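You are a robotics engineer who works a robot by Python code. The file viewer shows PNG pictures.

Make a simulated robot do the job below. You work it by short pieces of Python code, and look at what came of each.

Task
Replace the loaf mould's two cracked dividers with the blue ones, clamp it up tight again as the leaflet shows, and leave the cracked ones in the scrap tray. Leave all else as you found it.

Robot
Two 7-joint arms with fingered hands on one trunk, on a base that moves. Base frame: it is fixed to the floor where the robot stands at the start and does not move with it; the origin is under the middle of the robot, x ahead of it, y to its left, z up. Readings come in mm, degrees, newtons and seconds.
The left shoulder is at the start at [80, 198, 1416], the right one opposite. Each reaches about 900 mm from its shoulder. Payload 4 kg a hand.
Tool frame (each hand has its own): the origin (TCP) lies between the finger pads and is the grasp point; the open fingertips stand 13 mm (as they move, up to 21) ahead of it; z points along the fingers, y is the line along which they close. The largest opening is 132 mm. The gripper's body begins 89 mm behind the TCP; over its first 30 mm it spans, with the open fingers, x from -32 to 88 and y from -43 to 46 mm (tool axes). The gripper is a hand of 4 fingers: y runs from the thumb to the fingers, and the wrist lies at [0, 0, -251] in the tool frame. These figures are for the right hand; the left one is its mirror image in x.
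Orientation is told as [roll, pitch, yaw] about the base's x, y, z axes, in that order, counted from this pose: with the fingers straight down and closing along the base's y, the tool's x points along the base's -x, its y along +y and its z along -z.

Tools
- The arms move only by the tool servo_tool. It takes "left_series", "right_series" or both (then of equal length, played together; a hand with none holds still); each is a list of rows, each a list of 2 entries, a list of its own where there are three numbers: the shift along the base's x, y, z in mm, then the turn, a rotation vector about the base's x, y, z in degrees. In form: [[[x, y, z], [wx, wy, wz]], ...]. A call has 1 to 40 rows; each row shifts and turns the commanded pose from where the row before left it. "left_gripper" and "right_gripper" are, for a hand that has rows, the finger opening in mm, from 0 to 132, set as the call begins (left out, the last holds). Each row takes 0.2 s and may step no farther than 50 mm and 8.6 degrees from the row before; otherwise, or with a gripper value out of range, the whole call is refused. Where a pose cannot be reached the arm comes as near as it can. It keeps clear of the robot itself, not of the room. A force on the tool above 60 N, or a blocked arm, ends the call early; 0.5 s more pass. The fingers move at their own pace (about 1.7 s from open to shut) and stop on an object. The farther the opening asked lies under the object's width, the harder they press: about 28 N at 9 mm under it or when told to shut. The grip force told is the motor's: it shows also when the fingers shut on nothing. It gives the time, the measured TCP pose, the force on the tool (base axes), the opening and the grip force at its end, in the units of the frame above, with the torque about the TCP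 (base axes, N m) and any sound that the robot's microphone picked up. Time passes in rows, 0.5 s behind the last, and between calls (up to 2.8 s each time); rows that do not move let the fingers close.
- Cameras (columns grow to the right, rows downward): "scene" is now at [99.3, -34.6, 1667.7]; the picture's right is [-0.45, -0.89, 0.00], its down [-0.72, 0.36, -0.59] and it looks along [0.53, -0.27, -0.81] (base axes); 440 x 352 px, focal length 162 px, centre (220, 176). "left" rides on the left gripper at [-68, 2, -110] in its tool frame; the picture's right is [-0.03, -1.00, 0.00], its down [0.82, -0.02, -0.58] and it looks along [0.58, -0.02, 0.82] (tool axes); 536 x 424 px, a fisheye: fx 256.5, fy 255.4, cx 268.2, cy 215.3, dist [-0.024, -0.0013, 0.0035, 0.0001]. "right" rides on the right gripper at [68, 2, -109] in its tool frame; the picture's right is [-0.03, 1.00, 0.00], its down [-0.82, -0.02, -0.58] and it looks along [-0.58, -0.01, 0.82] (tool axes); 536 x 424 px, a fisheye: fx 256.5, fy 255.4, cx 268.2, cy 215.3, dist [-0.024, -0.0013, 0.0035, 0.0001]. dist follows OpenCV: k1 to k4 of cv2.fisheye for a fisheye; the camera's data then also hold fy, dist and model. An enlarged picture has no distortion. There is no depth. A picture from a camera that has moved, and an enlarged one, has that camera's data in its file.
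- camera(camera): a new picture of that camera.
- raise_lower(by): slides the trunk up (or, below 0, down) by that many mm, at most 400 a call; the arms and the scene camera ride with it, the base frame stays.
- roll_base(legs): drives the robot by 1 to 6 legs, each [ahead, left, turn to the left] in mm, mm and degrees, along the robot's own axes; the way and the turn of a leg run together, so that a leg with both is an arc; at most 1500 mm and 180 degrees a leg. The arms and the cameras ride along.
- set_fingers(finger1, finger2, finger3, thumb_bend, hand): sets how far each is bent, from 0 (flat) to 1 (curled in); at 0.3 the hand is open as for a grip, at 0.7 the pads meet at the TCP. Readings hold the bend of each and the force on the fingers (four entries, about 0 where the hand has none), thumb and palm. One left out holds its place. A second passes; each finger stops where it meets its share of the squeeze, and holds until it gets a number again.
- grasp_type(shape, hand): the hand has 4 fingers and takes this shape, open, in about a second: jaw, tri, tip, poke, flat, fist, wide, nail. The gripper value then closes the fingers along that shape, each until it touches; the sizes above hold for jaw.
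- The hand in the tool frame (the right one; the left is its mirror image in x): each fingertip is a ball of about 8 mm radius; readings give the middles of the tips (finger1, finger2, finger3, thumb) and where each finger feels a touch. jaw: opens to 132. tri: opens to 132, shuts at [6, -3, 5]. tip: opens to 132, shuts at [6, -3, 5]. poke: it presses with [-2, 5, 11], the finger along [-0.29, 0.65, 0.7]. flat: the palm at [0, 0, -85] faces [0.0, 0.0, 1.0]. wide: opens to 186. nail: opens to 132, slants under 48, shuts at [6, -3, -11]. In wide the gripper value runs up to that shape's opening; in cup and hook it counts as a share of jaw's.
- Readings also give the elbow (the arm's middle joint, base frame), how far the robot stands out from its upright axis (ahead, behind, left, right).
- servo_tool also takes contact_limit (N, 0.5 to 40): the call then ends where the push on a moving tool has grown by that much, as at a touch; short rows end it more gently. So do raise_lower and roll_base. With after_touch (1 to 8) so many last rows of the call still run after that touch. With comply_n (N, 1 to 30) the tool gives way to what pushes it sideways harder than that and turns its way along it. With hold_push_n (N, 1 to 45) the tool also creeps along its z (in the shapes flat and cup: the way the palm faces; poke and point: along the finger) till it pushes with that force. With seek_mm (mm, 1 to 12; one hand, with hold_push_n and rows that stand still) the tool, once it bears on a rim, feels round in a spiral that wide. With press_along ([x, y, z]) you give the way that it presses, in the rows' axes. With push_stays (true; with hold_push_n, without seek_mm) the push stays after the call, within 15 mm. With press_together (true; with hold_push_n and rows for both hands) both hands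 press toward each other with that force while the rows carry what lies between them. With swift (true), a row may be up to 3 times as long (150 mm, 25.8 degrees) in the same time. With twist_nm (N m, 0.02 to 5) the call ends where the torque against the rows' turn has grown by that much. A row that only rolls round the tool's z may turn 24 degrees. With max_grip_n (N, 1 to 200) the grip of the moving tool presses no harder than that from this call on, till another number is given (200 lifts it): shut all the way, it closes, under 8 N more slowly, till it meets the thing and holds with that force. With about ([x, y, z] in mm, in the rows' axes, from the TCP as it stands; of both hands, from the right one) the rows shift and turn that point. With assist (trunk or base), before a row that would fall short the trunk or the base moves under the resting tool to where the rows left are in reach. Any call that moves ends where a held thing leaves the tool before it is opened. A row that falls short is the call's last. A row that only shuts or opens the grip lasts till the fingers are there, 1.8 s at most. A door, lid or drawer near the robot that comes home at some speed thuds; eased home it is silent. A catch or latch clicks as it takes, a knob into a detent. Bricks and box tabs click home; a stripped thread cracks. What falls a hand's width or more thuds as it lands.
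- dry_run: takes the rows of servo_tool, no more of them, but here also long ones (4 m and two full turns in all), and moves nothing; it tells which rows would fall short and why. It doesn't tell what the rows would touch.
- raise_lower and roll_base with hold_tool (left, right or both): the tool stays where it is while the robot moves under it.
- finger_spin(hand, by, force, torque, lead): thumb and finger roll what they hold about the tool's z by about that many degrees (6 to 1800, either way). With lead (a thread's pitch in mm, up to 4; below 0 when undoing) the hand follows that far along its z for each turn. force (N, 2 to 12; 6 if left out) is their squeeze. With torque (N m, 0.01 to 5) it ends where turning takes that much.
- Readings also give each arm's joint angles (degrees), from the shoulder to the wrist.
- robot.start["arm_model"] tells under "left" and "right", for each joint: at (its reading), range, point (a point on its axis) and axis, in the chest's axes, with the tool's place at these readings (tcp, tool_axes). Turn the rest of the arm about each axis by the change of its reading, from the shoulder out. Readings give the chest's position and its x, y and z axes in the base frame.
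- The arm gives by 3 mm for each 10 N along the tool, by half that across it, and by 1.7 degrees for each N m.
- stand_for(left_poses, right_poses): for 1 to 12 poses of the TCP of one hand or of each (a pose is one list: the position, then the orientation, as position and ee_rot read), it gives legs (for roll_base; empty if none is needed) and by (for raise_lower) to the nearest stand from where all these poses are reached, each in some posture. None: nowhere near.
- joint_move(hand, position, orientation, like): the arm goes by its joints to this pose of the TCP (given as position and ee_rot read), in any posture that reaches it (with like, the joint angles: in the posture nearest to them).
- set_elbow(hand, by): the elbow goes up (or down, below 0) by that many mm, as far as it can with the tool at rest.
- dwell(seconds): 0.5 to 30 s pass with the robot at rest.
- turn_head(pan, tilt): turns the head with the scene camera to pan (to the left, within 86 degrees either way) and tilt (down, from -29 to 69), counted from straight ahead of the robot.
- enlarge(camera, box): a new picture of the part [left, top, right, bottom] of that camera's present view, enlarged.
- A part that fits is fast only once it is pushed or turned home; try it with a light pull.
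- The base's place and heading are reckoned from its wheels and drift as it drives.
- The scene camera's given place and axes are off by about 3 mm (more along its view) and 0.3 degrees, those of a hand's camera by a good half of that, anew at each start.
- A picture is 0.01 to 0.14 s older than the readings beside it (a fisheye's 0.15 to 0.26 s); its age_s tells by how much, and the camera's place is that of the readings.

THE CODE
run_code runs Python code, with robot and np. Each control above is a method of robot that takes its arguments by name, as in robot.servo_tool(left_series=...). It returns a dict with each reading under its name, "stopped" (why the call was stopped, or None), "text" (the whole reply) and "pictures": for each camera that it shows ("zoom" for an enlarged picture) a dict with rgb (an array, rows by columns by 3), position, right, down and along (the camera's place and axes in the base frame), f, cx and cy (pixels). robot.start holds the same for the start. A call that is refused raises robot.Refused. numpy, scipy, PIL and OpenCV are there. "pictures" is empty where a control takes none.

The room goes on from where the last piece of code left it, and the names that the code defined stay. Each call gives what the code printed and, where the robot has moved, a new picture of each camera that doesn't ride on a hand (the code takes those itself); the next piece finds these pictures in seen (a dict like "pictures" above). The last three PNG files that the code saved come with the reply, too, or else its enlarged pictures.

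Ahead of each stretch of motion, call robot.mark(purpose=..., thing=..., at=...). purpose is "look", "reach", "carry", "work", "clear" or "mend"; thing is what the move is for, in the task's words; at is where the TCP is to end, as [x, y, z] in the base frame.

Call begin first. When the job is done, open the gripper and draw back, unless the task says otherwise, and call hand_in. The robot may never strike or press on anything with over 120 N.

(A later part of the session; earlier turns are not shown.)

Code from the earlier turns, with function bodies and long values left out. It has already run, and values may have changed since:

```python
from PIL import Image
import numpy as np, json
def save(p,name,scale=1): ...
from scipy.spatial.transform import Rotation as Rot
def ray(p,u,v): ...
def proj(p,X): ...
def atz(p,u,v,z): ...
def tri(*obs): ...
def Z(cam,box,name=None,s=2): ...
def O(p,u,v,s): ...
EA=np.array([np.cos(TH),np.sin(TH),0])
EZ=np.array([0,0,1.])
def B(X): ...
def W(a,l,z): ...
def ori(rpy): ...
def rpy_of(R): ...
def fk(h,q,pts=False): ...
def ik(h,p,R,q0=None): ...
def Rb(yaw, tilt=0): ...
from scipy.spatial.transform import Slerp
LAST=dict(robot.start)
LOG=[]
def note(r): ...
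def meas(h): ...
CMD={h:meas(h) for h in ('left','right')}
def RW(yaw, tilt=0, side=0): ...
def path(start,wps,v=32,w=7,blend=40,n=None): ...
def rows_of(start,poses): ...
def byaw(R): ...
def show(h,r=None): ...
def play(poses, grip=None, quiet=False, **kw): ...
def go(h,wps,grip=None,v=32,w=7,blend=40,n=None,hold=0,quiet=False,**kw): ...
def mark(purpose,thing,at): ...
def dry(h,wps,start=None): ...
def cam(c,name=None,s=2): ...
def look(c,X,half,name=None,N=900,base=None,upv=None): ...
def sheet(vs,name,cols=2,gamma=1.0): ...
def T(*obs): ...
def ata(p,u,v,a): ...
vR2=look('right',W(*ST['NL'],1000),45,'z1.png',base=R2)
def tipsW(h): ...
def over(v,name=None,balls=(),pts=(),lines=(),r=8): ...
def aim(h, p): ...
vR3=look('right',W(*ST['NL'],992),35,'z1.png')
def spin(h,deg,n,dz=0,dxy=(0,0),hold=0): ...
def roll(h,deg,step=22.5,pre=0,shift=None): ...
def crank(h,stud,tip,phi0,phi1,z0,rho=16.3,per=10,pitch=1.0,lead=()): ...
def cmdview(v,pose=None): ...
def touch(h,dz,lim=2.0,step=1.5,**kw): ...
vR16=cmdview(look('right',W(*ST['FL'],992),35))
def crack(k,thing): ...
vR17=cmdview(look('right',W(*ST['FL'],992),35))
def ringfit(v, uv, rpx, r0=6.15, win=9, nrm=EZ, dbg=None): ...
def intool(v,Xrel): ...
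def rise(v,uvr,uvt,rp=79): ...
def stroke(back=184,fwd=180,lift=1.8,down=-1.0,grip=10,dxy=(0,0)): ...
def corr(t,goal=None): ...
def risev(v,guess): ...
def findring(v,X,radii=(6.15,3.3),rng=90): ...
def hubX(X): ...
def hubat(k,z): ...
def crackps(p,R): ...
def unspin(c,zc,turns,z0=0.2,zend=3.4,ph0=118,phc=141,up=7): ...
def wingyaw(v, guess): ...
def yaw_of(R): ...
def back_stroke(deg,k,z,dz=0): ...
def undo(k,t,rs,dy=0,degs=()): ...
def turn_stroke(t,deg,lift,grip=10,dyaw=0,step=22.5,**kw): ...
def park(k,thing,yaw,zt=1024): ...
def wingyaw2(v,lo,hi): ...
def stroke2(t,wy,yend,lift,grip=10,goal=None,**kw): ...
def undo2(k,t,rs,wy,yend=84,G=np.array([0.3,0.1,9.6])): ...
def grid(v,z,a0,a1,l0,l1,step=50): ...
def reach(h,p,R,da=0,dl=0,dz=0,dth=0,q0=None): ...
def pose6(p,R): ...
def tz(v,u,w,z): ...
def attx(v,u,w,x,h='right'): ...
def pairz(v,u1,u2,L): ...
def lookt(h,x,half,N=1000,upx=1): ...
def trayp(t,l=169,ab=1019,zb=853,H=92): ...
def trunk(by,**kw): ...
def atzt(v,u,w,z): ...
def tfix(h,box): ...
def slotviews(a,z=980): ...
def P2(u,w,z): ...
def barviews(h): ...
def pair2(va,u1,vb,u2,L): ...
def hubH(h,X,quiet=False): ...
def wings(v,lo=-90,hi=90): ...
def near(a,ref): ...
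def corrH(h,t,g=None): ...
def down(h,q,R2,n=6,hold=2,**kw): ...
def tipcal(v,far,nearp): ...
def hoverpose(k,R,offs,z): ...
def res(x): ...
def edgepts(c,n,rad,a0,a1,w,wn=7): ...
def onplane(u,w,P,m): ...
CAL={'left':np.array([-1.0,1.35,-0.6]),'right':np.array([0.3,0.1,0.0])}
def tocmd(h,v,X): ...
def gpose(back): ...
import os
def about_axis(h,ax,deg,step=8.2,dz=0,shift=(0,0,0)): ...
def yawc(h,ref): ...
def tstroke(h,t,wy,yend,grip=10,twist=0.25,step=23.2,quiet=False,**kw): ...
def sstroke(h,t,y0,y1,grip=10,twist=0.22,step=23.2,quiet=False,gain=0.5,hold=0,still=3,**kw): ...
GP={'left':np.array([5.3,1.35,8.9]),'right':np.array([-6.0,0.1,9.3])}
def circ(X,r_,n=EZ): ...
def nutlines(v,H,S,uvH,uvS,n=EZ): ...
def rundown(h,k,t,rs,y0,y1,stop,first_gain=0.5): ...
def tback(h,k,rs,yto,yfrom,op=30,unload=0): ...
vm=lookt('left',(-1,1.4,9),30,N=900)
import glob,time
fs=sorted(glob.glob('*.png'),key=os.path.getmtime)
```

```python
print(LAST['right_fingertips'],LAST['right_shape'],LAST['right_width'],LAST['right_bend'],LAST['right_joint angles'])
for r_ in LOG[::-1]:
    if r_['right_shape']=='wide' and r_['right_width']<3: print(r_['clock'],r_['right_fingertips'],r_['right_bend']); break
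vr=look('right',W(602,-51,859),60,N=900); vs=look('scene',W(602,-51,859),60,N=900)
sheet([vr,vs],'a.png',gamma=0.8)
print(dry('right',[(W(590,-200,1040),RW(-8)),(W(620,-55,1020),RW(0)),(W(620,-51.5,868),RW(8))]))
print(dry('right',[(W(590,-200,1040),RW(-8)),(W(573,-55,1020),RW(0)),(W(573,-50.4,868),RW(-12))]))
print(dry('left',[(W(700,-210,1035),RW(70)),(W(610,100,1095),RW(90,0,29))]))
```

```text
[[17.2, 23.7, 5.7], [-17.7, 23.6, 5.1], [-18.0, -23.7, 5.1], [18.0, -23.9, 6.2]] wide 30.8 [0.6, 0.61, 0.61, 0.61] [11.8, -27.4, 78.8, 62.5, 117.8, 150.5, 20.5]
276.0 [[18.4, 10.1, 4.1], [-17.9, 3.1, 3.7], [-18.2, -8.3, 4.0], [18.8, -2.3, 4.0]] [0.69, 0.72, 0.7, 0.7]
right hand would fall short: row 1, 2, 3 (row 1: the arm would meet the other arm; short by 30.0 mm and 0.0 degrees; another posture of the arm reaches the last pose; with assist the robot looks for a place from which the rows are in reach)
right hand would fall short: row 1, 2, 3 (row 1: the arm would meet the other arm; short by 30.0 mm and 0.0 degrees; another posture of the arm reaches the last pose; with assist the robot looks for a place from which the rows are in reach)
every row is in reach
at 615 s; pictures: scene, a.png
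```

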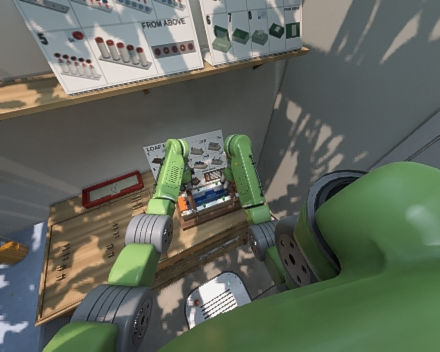

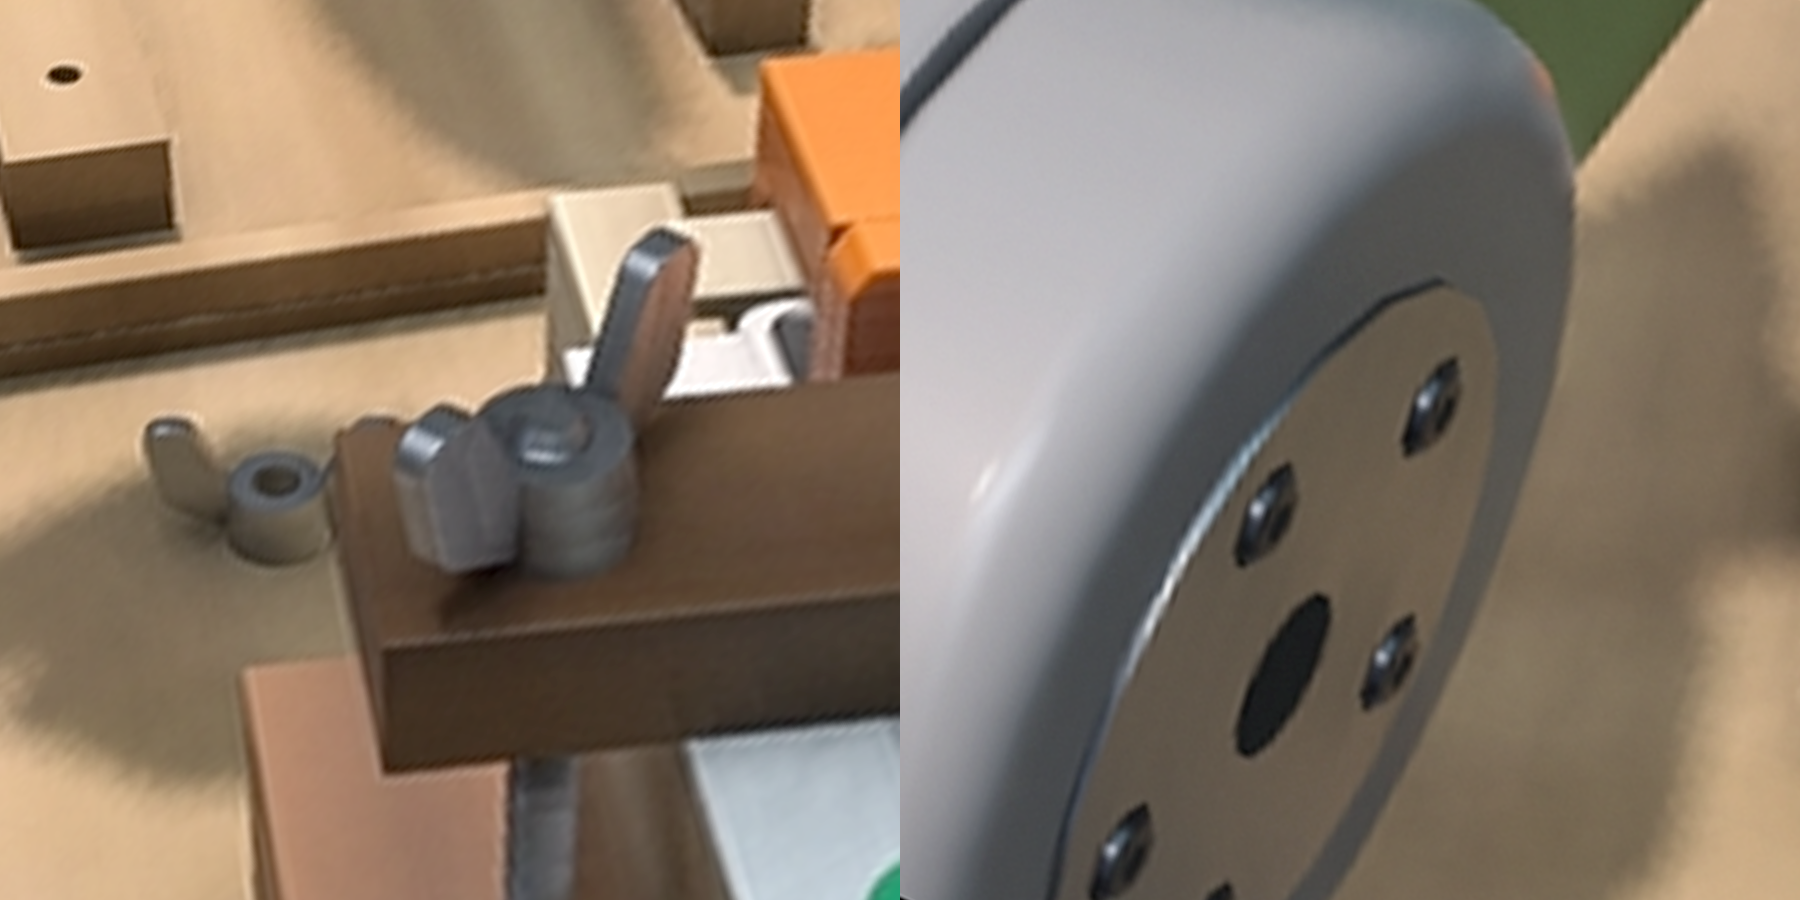

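```python
X=atz(vr,279,480,858.8); print(B(X))
p,R=CMD['left']; y=yaw_of(R); R1=RW(y+8)
pl_=[(p,R1),(p,R1),(p+EZ*9,R1),(p+EZ*23,R1)]
pl_+=path(pl_[-1],[(p+W(-8,20,42),RW(78,0,2)),(W(610,100,1095),RW(90,0,28))],v=40,w=7,blend=25)
pr0,Rr0=CMD['right']; Rn=RW(-12); hv=W(578.6,-50.6,884)-Rn@np.array([-6.3,0,0])
pr_=[(pr0,Rr0)]*7+path((pr0,Rr0),[(W(590,-230,1042),RW(-7)),(W(578,-62,1030),RW(-11)),(hv+EZ*70,Rn),(hv,Rn)],v=40,w=7,blend=45); pr_+=[pr_[-1]]*3
print(len(pl_),len(pr_)); print([B(x[0]).round().tolist() for x in pr_])
n=len(pr_); pl2=pl_+[pl_[-1]]*(n-len(pl_))
print(robot.dry_run(left_series=rows_of(CMD['left'],pl2),right_series=rows_of(CMD['right'],pr_))['text'][:600])
```

```text
[578.69 -51.07 858.8 ]
15 24
[[581.0, -402.0, 1044.0], [581.0, -402.0, 1044.0], [581.0, -402.0, 1044.0], [581.0, -402.0, 1044.0], [581.0, -402.0, 1044.0], [581.0, -402.0, 1044.0], [581.0, -402.0, 1044.0], [581.0, -387.0, 1043.0], [583.0, -356.0, 1043.0], [585.0, -316.0, 1043.0], [587.0, -277.0, 1042.0], [589.0, -237.0, 1042.0], [588.0, -198.0, 1040.0], [585.0, -158.0, 1037.0], [582.0, -119.0, 1034.0], [579.0, -80.0, 1028.0], [576.0, -57.0, 997.0], [573.0, -51.0, 958.0], [572.0, -49.0, 921.0], [572.0, -49.0, 896.0], [572.0, -49.0, 884.0], [572.0, -49.0, 884.0], [572.0, -49.0, 884.0], [572.0, -49.0, 884.0]]
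every row is in reach
left fingertips at the last pose, as now bent (base frame): [[597.0, -137.0, 1085.0], [588.0, -167.0, 1102.0], [597.0, -172.0, 1101.0], [607.0, -139.0, 1085.0]]
right fingertips at the last pose, as now bent (base frame): [[504.0, -242.0, 882.0], [533.0, -264.0, 884.0], [506.0, -302.0, 884.0], [476.0, -282.0, 883.0]]
at 615 s; pictures: scene
```

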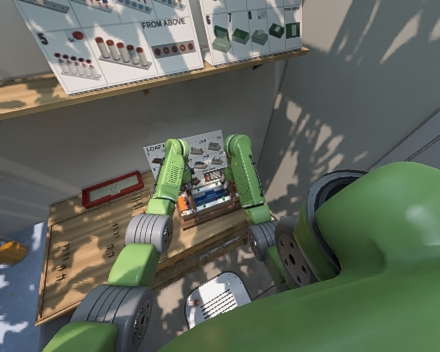

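```python
mark('clear','wing nut on far-left stud',pl_[-1][0])
r=play({'left':pl_[:7],'right':pr_[:7]},{'left':30,'right':24},quiet=True) if False else None
mark('reach','third wing nut',hv)
r=play({'left':pl_,'right':pr_},{'left':30,'right':24})
t,v=hubH('right',W(578.7,-51,858.8)); print(wings(v,-40,20))
vl=look('left',W(620,-405,990),110,N=900)
sheet([v['ov'],vl],'a.png',cols=2,gamma=0.8)
```

```text
left: t=620.1 B=[ 608.38   99.76 1098.1 ] rpy=[ 0.2 28.1 89.8] d=[-1.62 -0.24  3.1 ] F=[ 0.69 -0.57 -0.7 ] M=[-0.0, 0.01, -0.02] w=29.5 g=0.1 ff=[0.1, 0.0, 0.1, 0.0, 0.0, 0.1]
right: t=620.1 B=[572.84 -47.96 888.3 ] rpy=[ -0.1  -0.2 -12.2] d=[0.4  1.33 4.3 ] F=[-0.51 -0.33 -0.6 ] M=[-0.01, 0.01, -0.02] w=23.7 g=0.0 ff=[0.0, 0.0, 0.1, 0.0, 0.0, 0.1]
hub in tool [-7.56 -2.08 28.11] inl 100 world [579.1  -51.86 860.36]
(-13.75, 38.4)
at 620 s; pictures: scene, a.png
```

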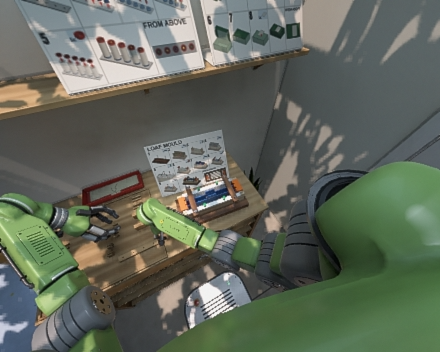

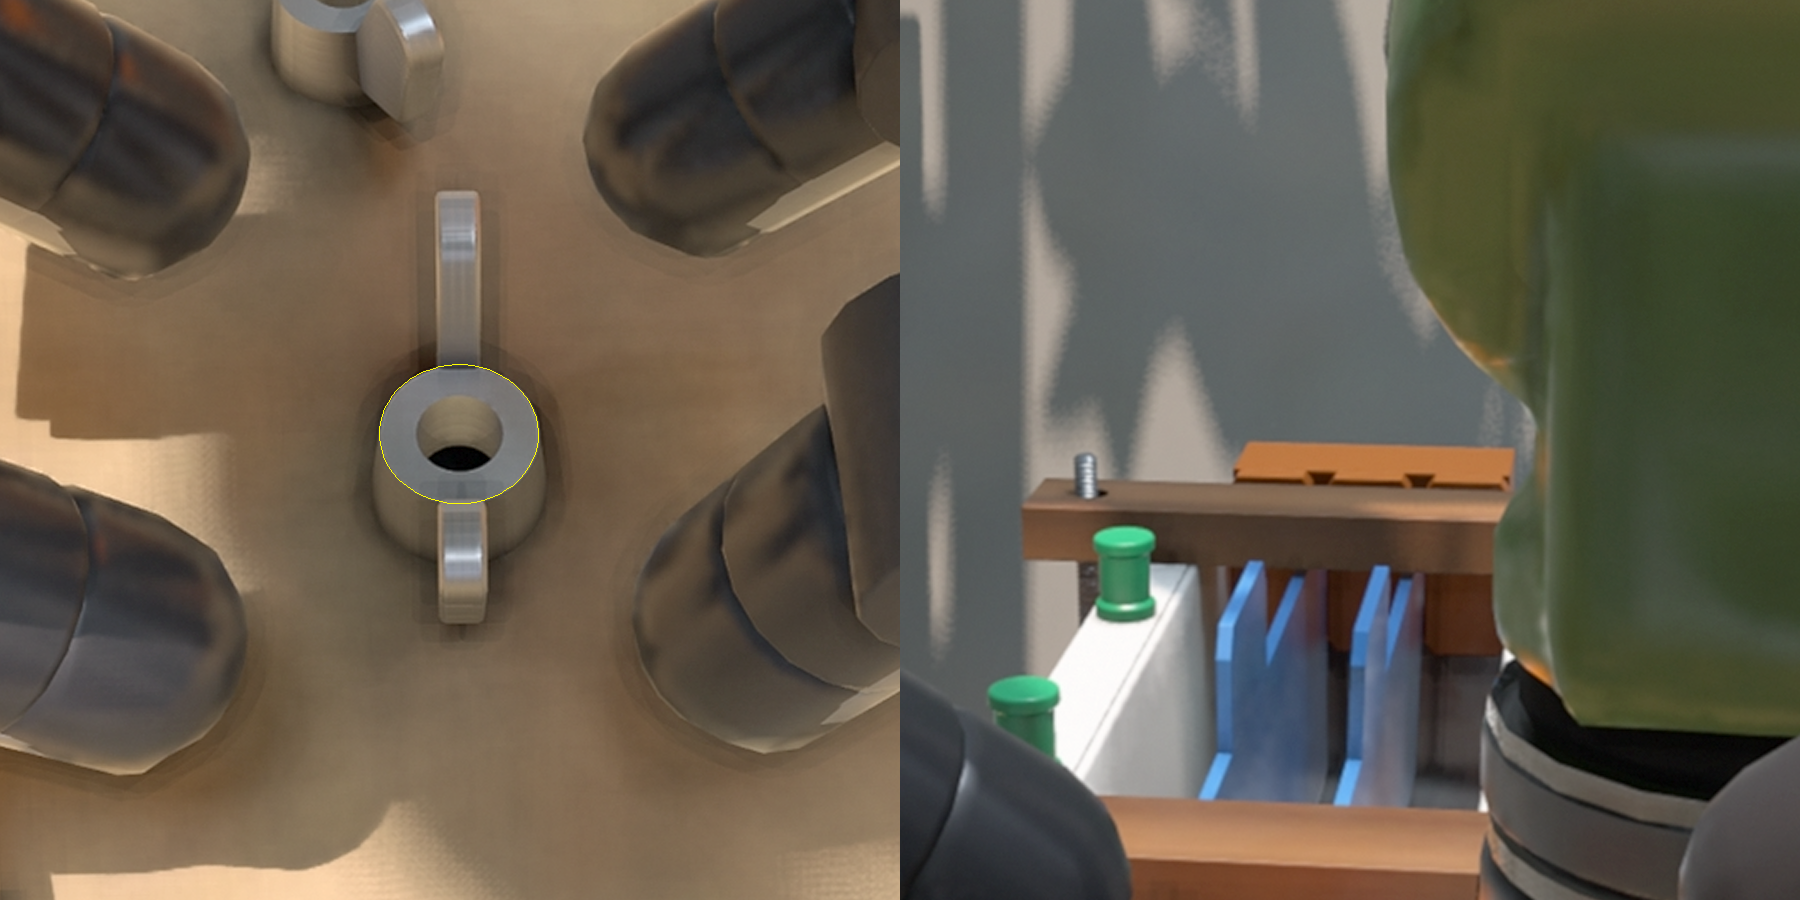

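```python
p,R=CMD['right']; hub=p+R@(t-CAL['right']); R2=RW(-13.6); q=hub-R2@(GP['right']-CAL['right'])+EZ*0.6
mark('reach','third wing nut',q)
r=down('right',q,R2,n=4,hold=2)
t,v=hubH('right',W(579,-51.8,859.5)); print(wings(v,-40,20))
sheet([v['ov']],'a.png',cols=1,gamma=0.8)
```

```text
right: t=621.2 B=[573.17 -51.74 871.1 ] rpy=[ -0.2  -0.2 -13.4] d=[-0.38 -0.17  5.31] F=[ 0.42  0.29 -0.3 ] M=[-0.01, 0.01, -0.02] w=23.7 g=0.0 ff=[0.0, 0.0, 0.0, 0.1, 0.1, 0.0]
hub in tool [-4.37  2.32 12.29] inl 88 world [577.29 -48.65 858.37]
(-14.5, 37.9)
at 621 s; pictures: scene, a.png
```

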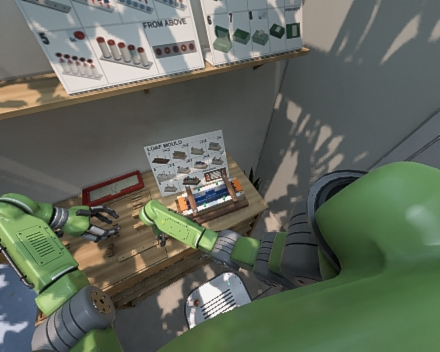

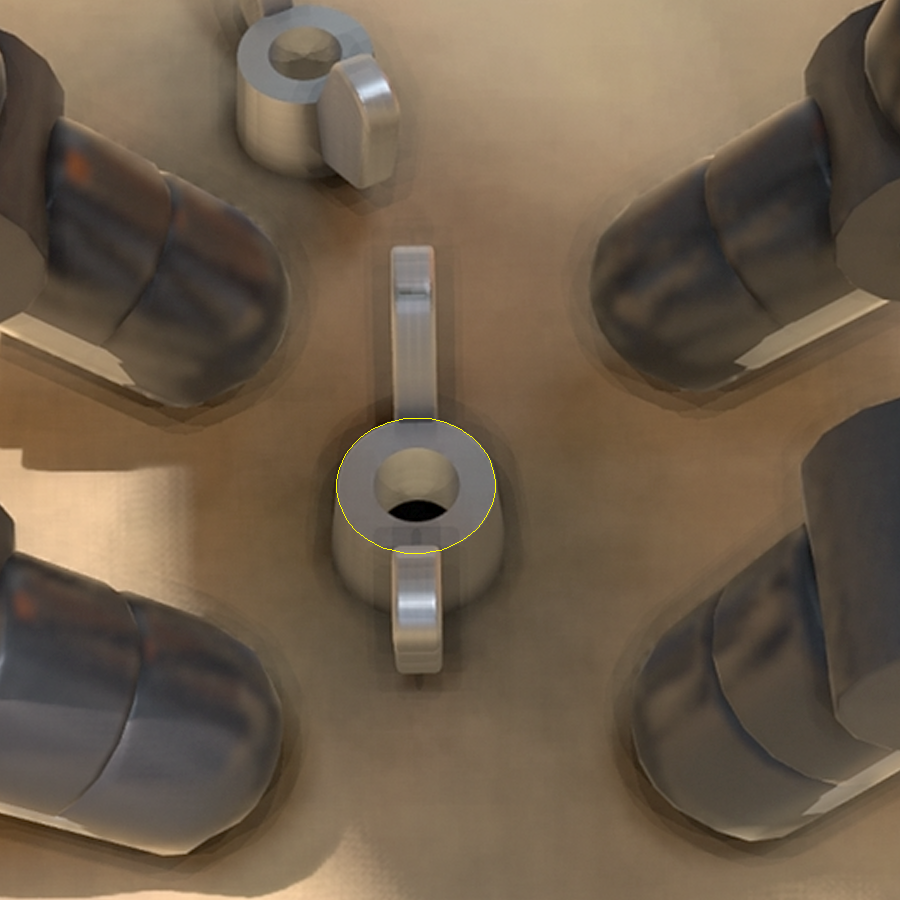

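```python
e=(t-GP['right'])*np.array([0.8,0.75,0.75]); q=CMD['right'][0]+CMD['right'][1]@e; R=CMD['right'][1]
r=play({'right':[(q,R)]*6},{'right':0},max_grip_n=7.5)
t,v=hubH('right',W(578,-50,859.5)); print(wings(v,-40,20))
vl=look('left',W(578,-50,859),25,N=900)
sheet([v['ov'],vl],'a.png',cols=2,gamma=0.8)
```

```text
right: t=622.9 B=[572.28 -48.2  868.2 ] rpy=[ -0.2  -0.2 -13.4] d=[-0.39  1.45  4.65] F=[-0.49  0.88 -0.1 ] M=[-0.01, -0.02, -0.03] w=0.2 g=7.8 ff=[0.1, 7.0, 7.1, 0.0, 0.0, 0.0]
hub in tool [-5.9   0.    9.18] inl 86 world [578.05 -48.82 858.59]
(-13.75, 24.0)
at 623 s; pictures: scene, a.png
```

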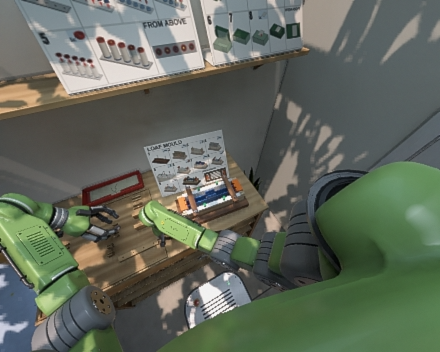

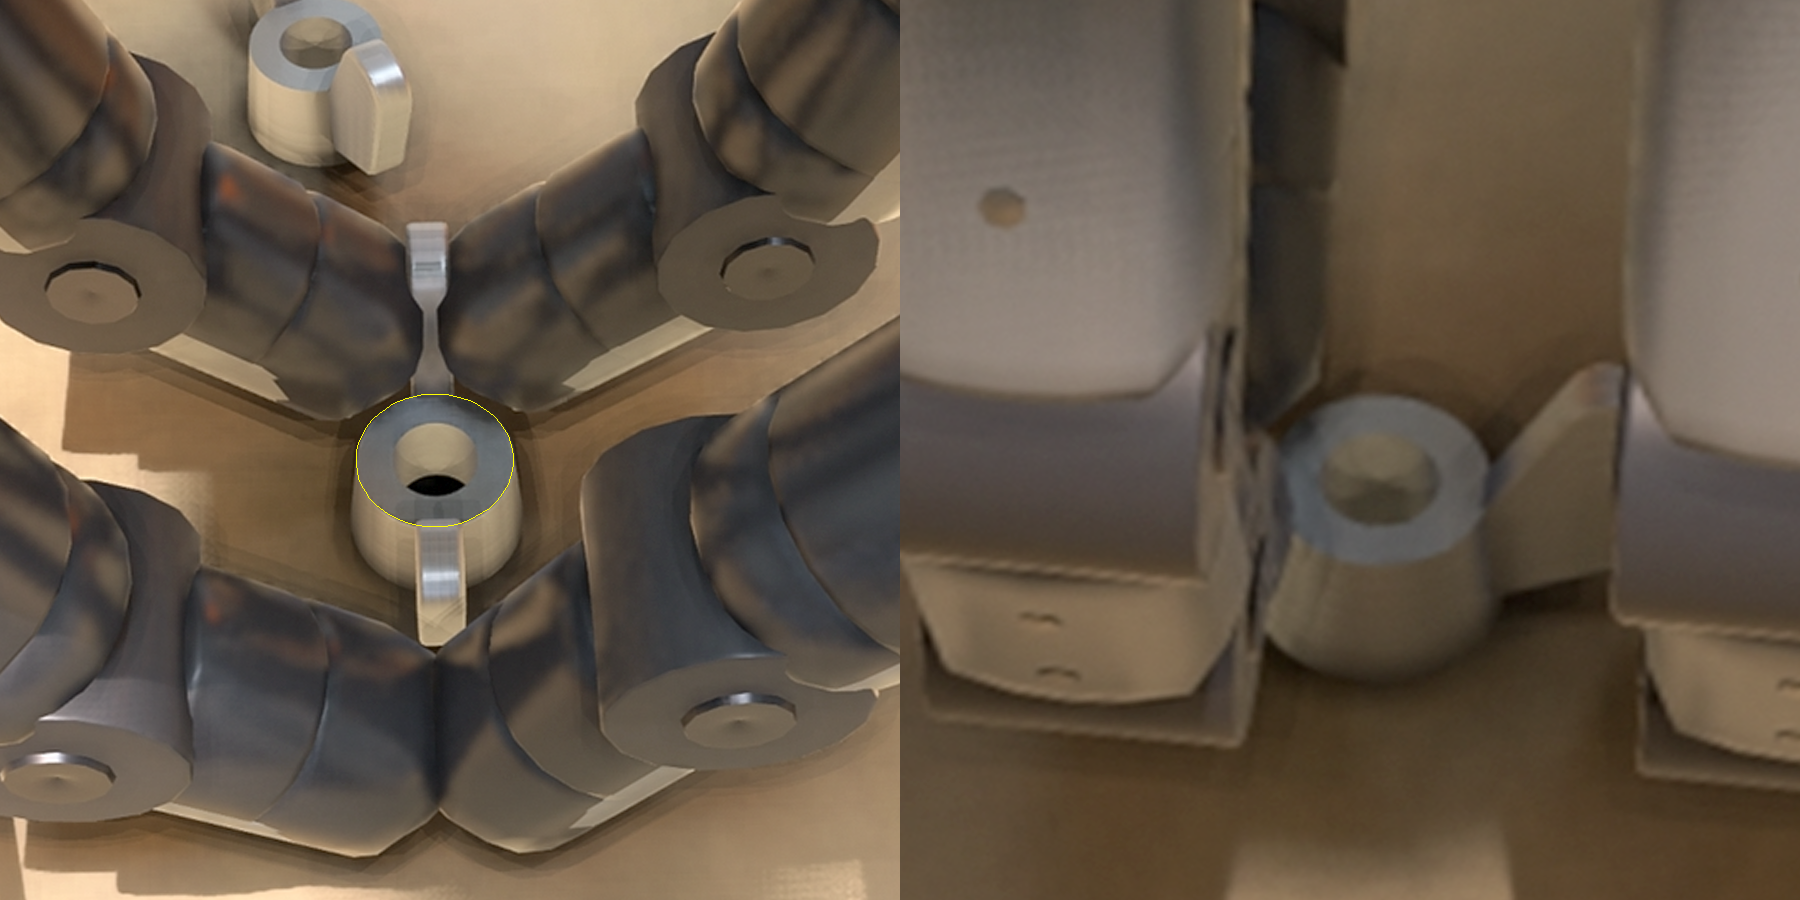

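```python
tpk=t.copy()
p,R=CMD['right']; R2=RW(0)
hp=hoverpose('FR',R2,(-15,-14),1014.5)[0]
ps=[(p+EZ*4,R),(p+EZ*14,R)]
ps+=path(ps[-1],[(p+W(3,0,135),RW(-11)),(W(605,-140,1034),RW(-7)),(W(650,-300,1030),RW(-2)),(hp,R2)],v=38,blend=45); ps+=[ps[-1]]*3
print([B(q[0]).round().tolist() for q in ps])
qq=W(688.3,-412,1000)
d=dry('right',ps+[(qq,R2),(qq,RW(-50)),(qq,RW(-100)),(qq,RW(0)),(qq,RW(92))]); print(d)
if d.startswith('every'):
    mark('carry','third wing nut to far-right stud',hp)
    r=play({'right':ps})
    p,R=meas('right')
    t,v=hubH('right',p+R@tpk); print(wings(v,-30,30))
    vr=lookt('right',(-8,-5,15),26,N=900); vl=look('left',W(684,-405,997),28,N=900)
    sheet([vr,vl],'a.png',cols=2,gamma=0.8)
```

```text
[[573.0, -50.0, 868.0], [573.0, -50.0, 878.0], [573.0, -50.0, 892.0], [574.0, -50.0, 920.0], [575.0, -50.0, 957.0], [579.0, -60.0, 991.0], [588.0, -87.0, 1013.0], [598.0, -120.0, 1025.0], [609.0, -155.0, 1032.0], [619.0, -190.0, 1033.0], [629.0, -225.0, 1032.0], [639.0, -261.0, 1031.0], [649.0, -296.0, 1029.0], [658.0, -332.0, 1025.0], [665.0, -365.0, 1020.0], [671.0, -387.0, 1016.0], [673.0, -398.0, 1014.0], [673.0, -398.0, 1014.0], [673.0, -398.0, 1014.0], [673.0, -398.0, 1014.0]]
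every row is in reach
right: t=627.7 B=[ 672.49 -396.53 1018.8 ] rpy=[-0.3 -0.2 -0. ] d=[-0.81  1.47  4.3 ] F=[-0.15  0.59 -1.3 ] M=[0.0, -0.01, 0.01] w=0.2 g=7.5 ff=[0.0, 6.9, 6.9, 0.0, 0.1, 0.1]
hub in tool [-5.83  0.2   8.89] inl 88 world [ 679.33 -396.19 1009.98]
(-0.75, 28.9)
at 628 s; pictures: scene, a.png
```

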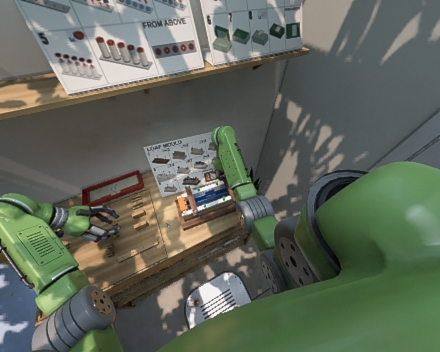

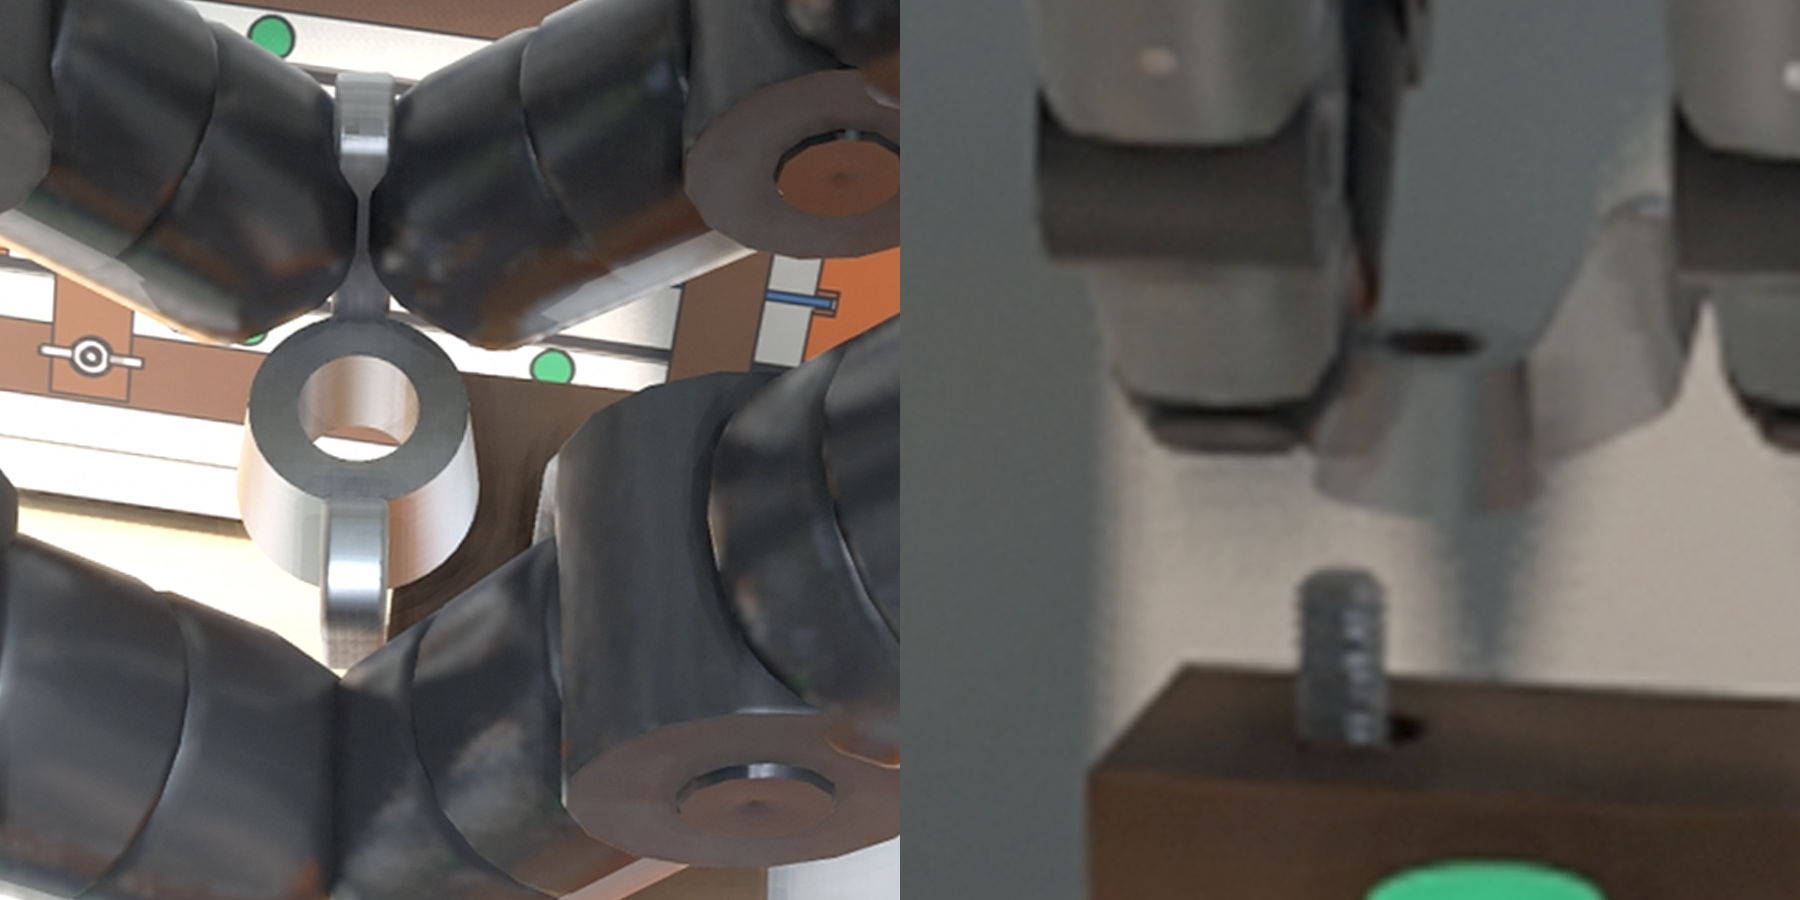

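```python
H,e1=tri((vr,359,408),(vl,533,342)); S,e2=tri((vr,585,478),(vl,441,576)); print(B(H),e1,B(S),e2,B(S-H))
ims=[]
for pit in (0,3.5):
    n=np.cos(np.radians(pit))*EZ-np.sin(np.radians(pit))*EA
    ims+=[nutlines(vr,H,S,(359,408),(585,478),n),nutlines(vl,H,S,(533,342),(441,576),n)]
sheet([x[250:760,170:720] for x in ims],'a.png',gamma=0.7); im=Image.open('a.png'); im.resize((im.width*3//2,im.height*3//2),Image.BICUBIC).save('a.png')
```

```text
[ 679.13 -396.19 1007.21] [1.6, 1.6] [ 686.66 -411.23  987.91] [1.6, 1.6] [  7.53 -15.03 -19.29]
at 628 s; pictures: a.png
```

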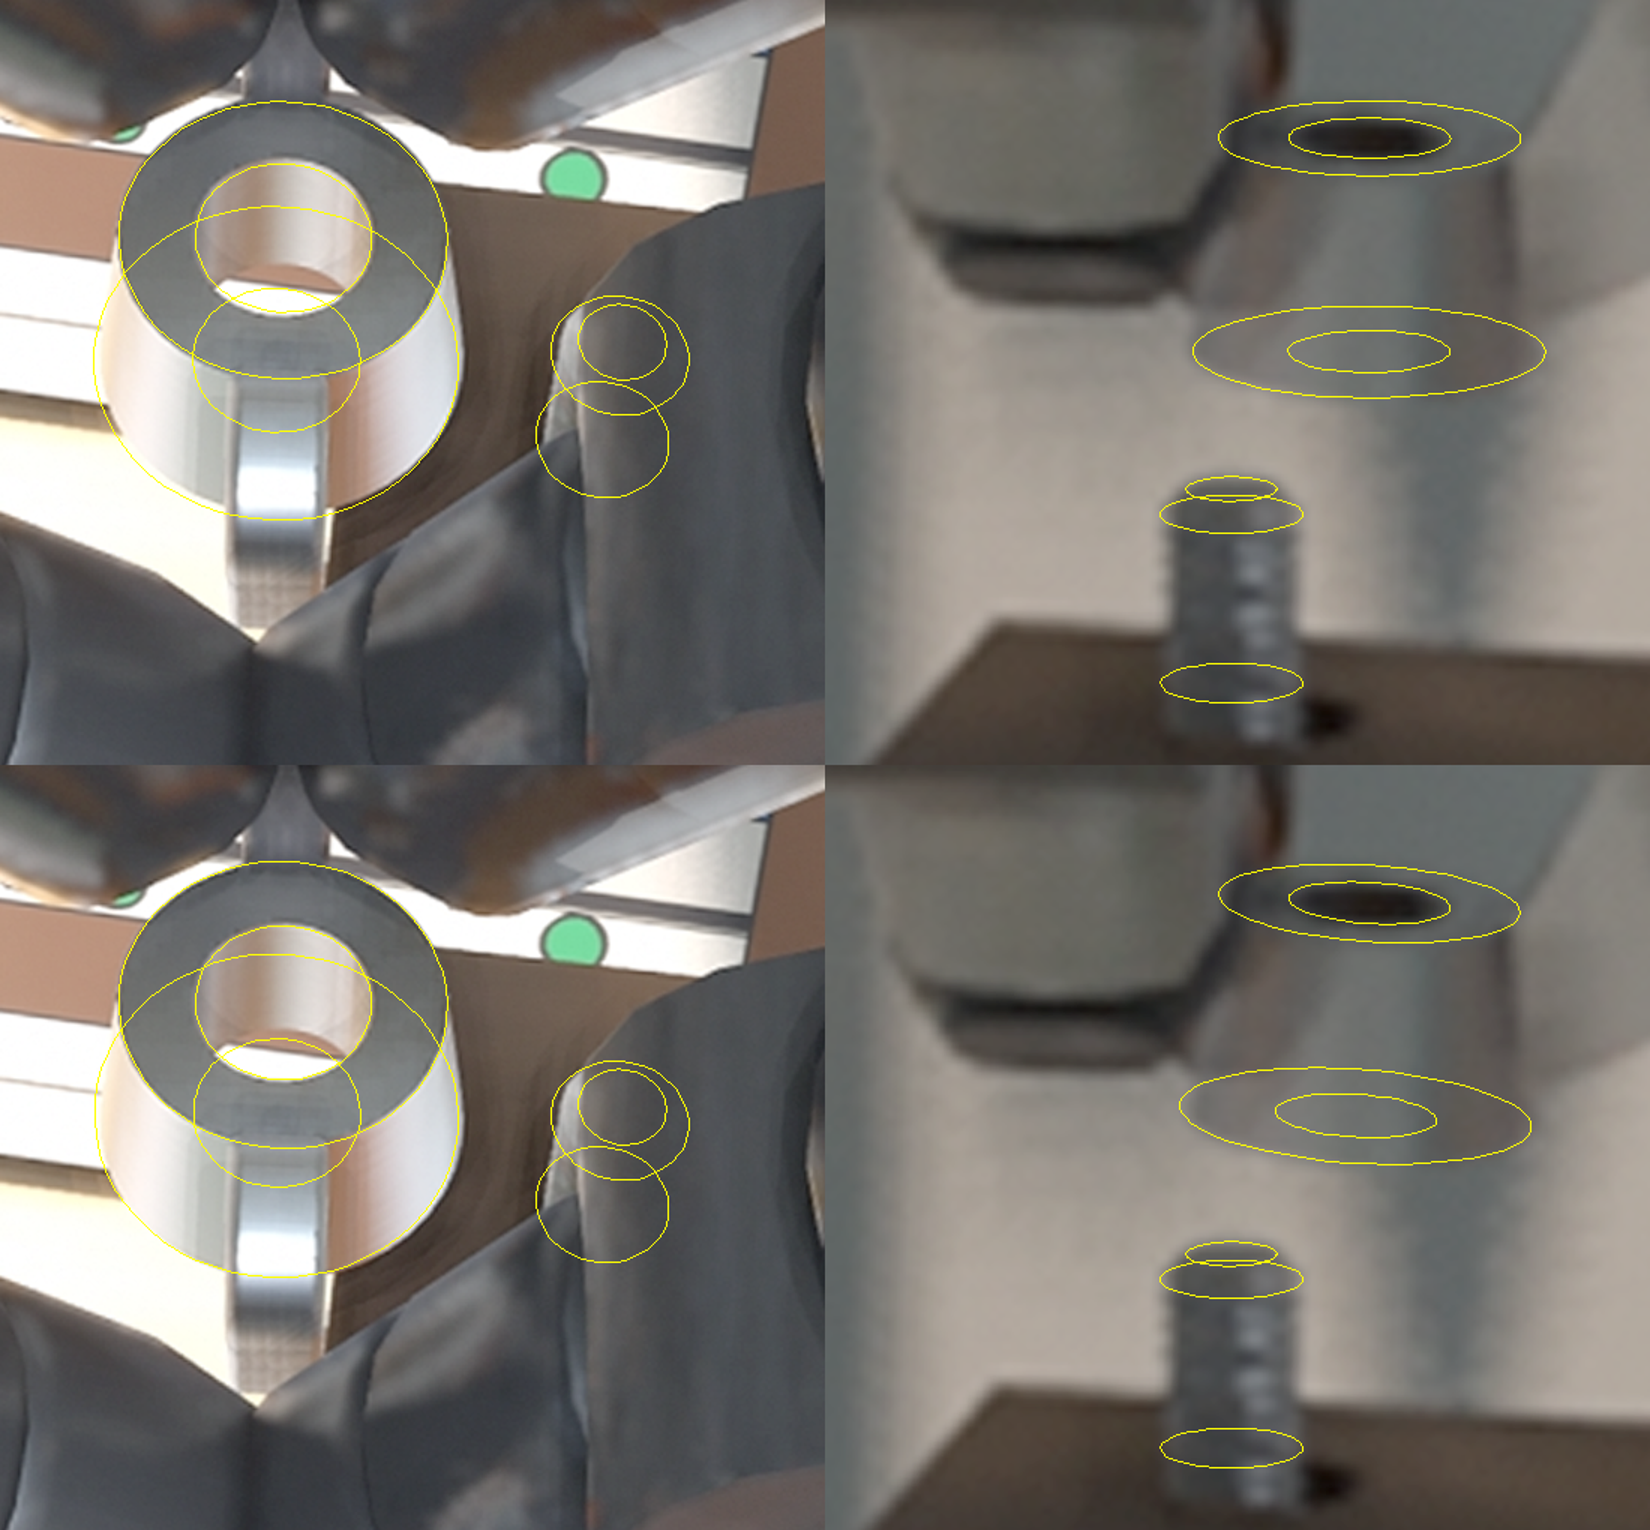

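```python
p,R=CMD['right']; th=t-CAL['right']; hub=p+R@th; R2=RW(0,-3); q=hub+W(7.53,-15.15,-7.3)-R2@th
mark('carry','third wing nut to far-right stud',q-EZ*9.5)
sl=Slerp([0,1],Rot.from_matrix(np.array([R,R2])))
ps=[(p+(q-p)*s,sl([s])[0].as_matrix()) for s in (0.3,0.7,0.93,1,1,1)]
r=play({'right':ps})
vr=lookt('right',(-6,0,13),18,N=900); vl=look('left',W(686.7,-411,992),20,N=900)
sheet([vr,vl],'a.png',cols=2,gamma=0.7)
```

```text
right: t=629.0 B=[ 681.31 -412.54 1013.2 ] rpy=[-0.1  2.9 -0.1] d=[0.01 0.61 5.69] F=[ 1.14  0.39 -0.2 ] M=[0.0, -0.01, 0.02] w=0.2 g=7.2 ff=[0.0, 6.9, 6.8, 0.0, 0.1, 0.1]
at 629 s; pictures: scene, a.png
```

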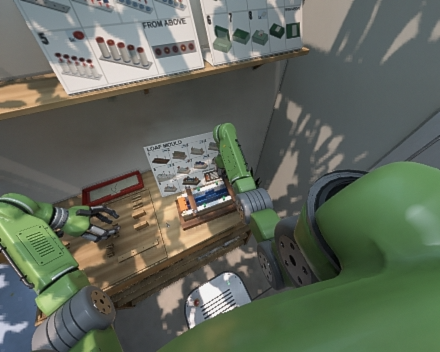

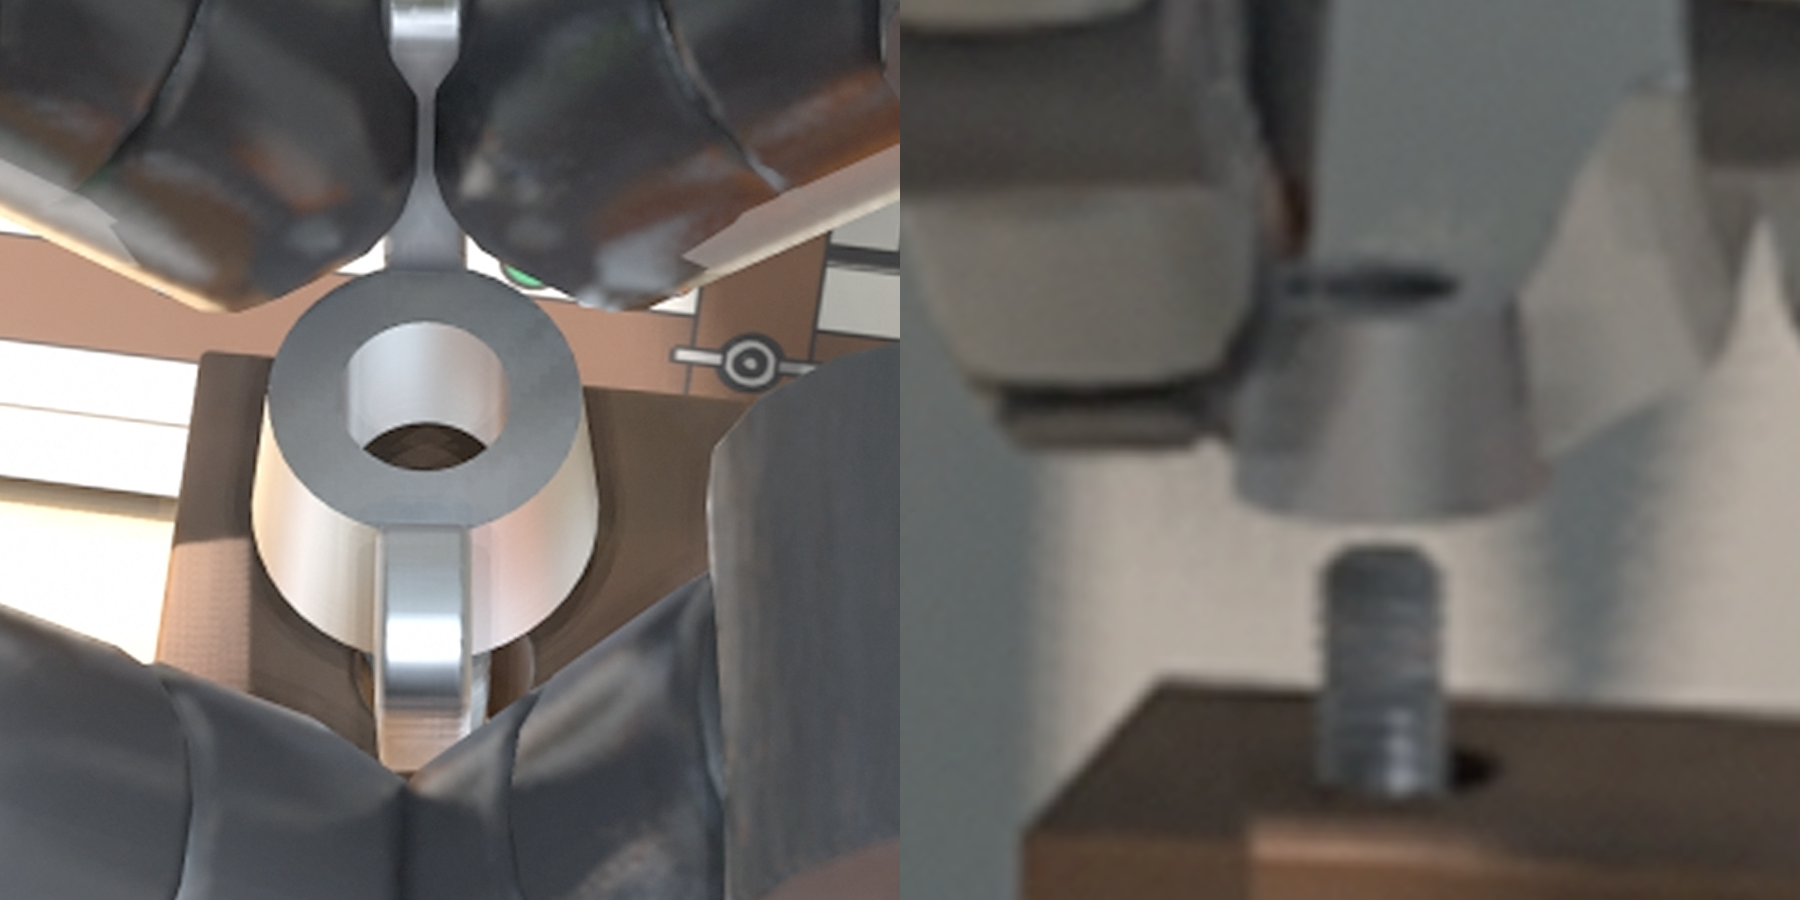

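```python
p,R=CMD['right']; hub=p+R@th; R2=RW(0,-1.4); q=hub+W(0.2,0,0)-R2@th
ps=[(q-EZ*dz,R2) for dz in (0.5,1.8,3.2,4.6,6,7.3,8.3,8.8)]
r=play({'right':ps+[ps[-1]]*2},contact_limit=2.5)
vr=lookt('right',(-6,0,11),18,N=900); vl=look('left',W(686.7,-411,987),20,N=900)
sheet([vr,vl],'a.png',cols=2,gamma=0.7)
```

```text
right: t=631.2 B=[ 681.03 -411.9  1003.6 ] rpy=[-0.1  1.2 -0.1] d=[-0.22  1.25  5.05] F=[-0.06 -1.12  0.5 ] M=[0.01, 0.02, 0.0] w=0.2 g=7.7 ff=[0.0, 6.9, 6.9, 0.0, 0.1, 0.0]
at 631 s; pictures: scene, a.png
```

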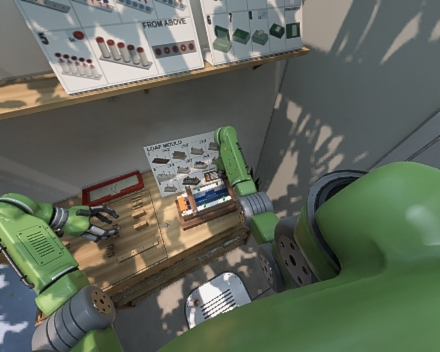

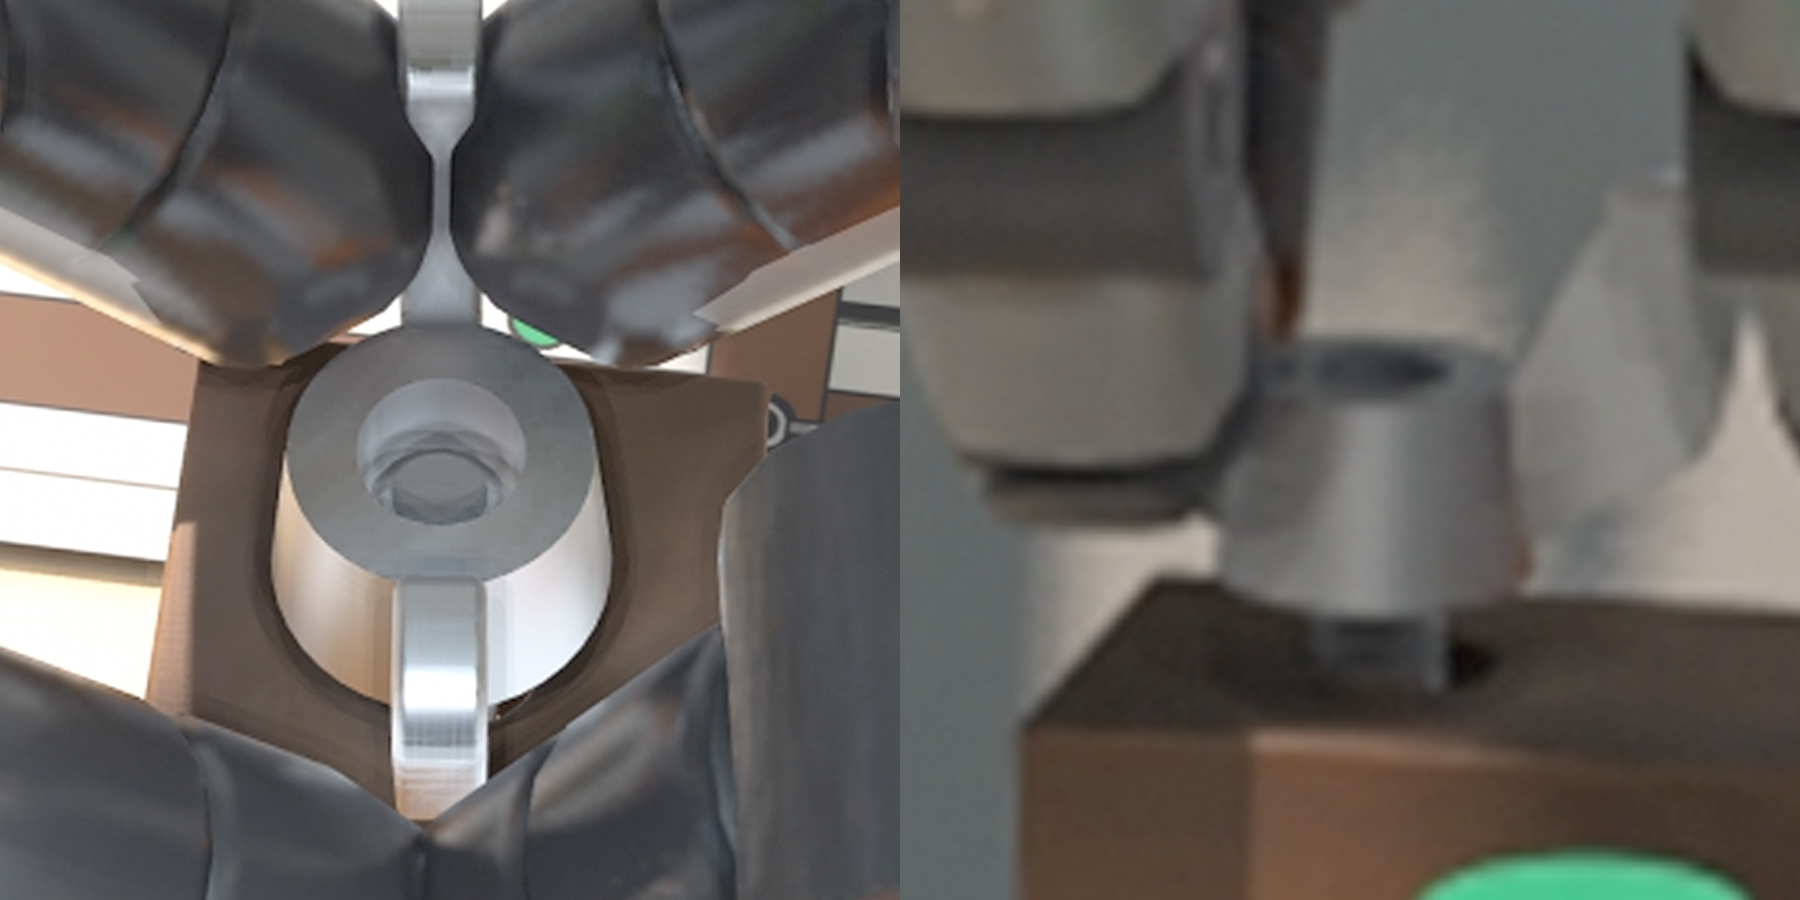

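```python
p,R=meas('right')
t,v=hubH('right',p+R@np.array([-6,0,9.5])); rr=risev(v,4.0); print(rr)
p,R=CMD['right']; ax=p+R@(t-CAL['right']); print(B(ax))
if rr[0]<4.7:
    ps=about_axis('right',ax,-98,step=16,dz=-1.0-max(0,rr[0]-4.0))
    mark('work','wing nut on far-right stud',ps[-1][0])
    r=play({'right':ps+[ps[-1]]},swift=True,twist_nm=0.25)
    print(LAST["right joints allow a turn about the tool's z of"],LAST['right_joint angles'])
    p,R=meas('right'); t,v=hubH('right',p+R@np.array([-6,0,9.5])); print(risev(v,3.8),wings(v,-125,-70))
    vl=look('left',W(686.7,-411,987),20,N=900)
    sheet([v['ov'],vl],'a.png',cols=2,gamma=0.7)
```

```text
hub in tool [-6.31  0.05  9.11] inl 92 world [ 686.15 -411.56  993.44]
(4.84, 61)
[ 687.63 -413.2   989.27]
at 631 s; pictures: 1302_zoom.png
```

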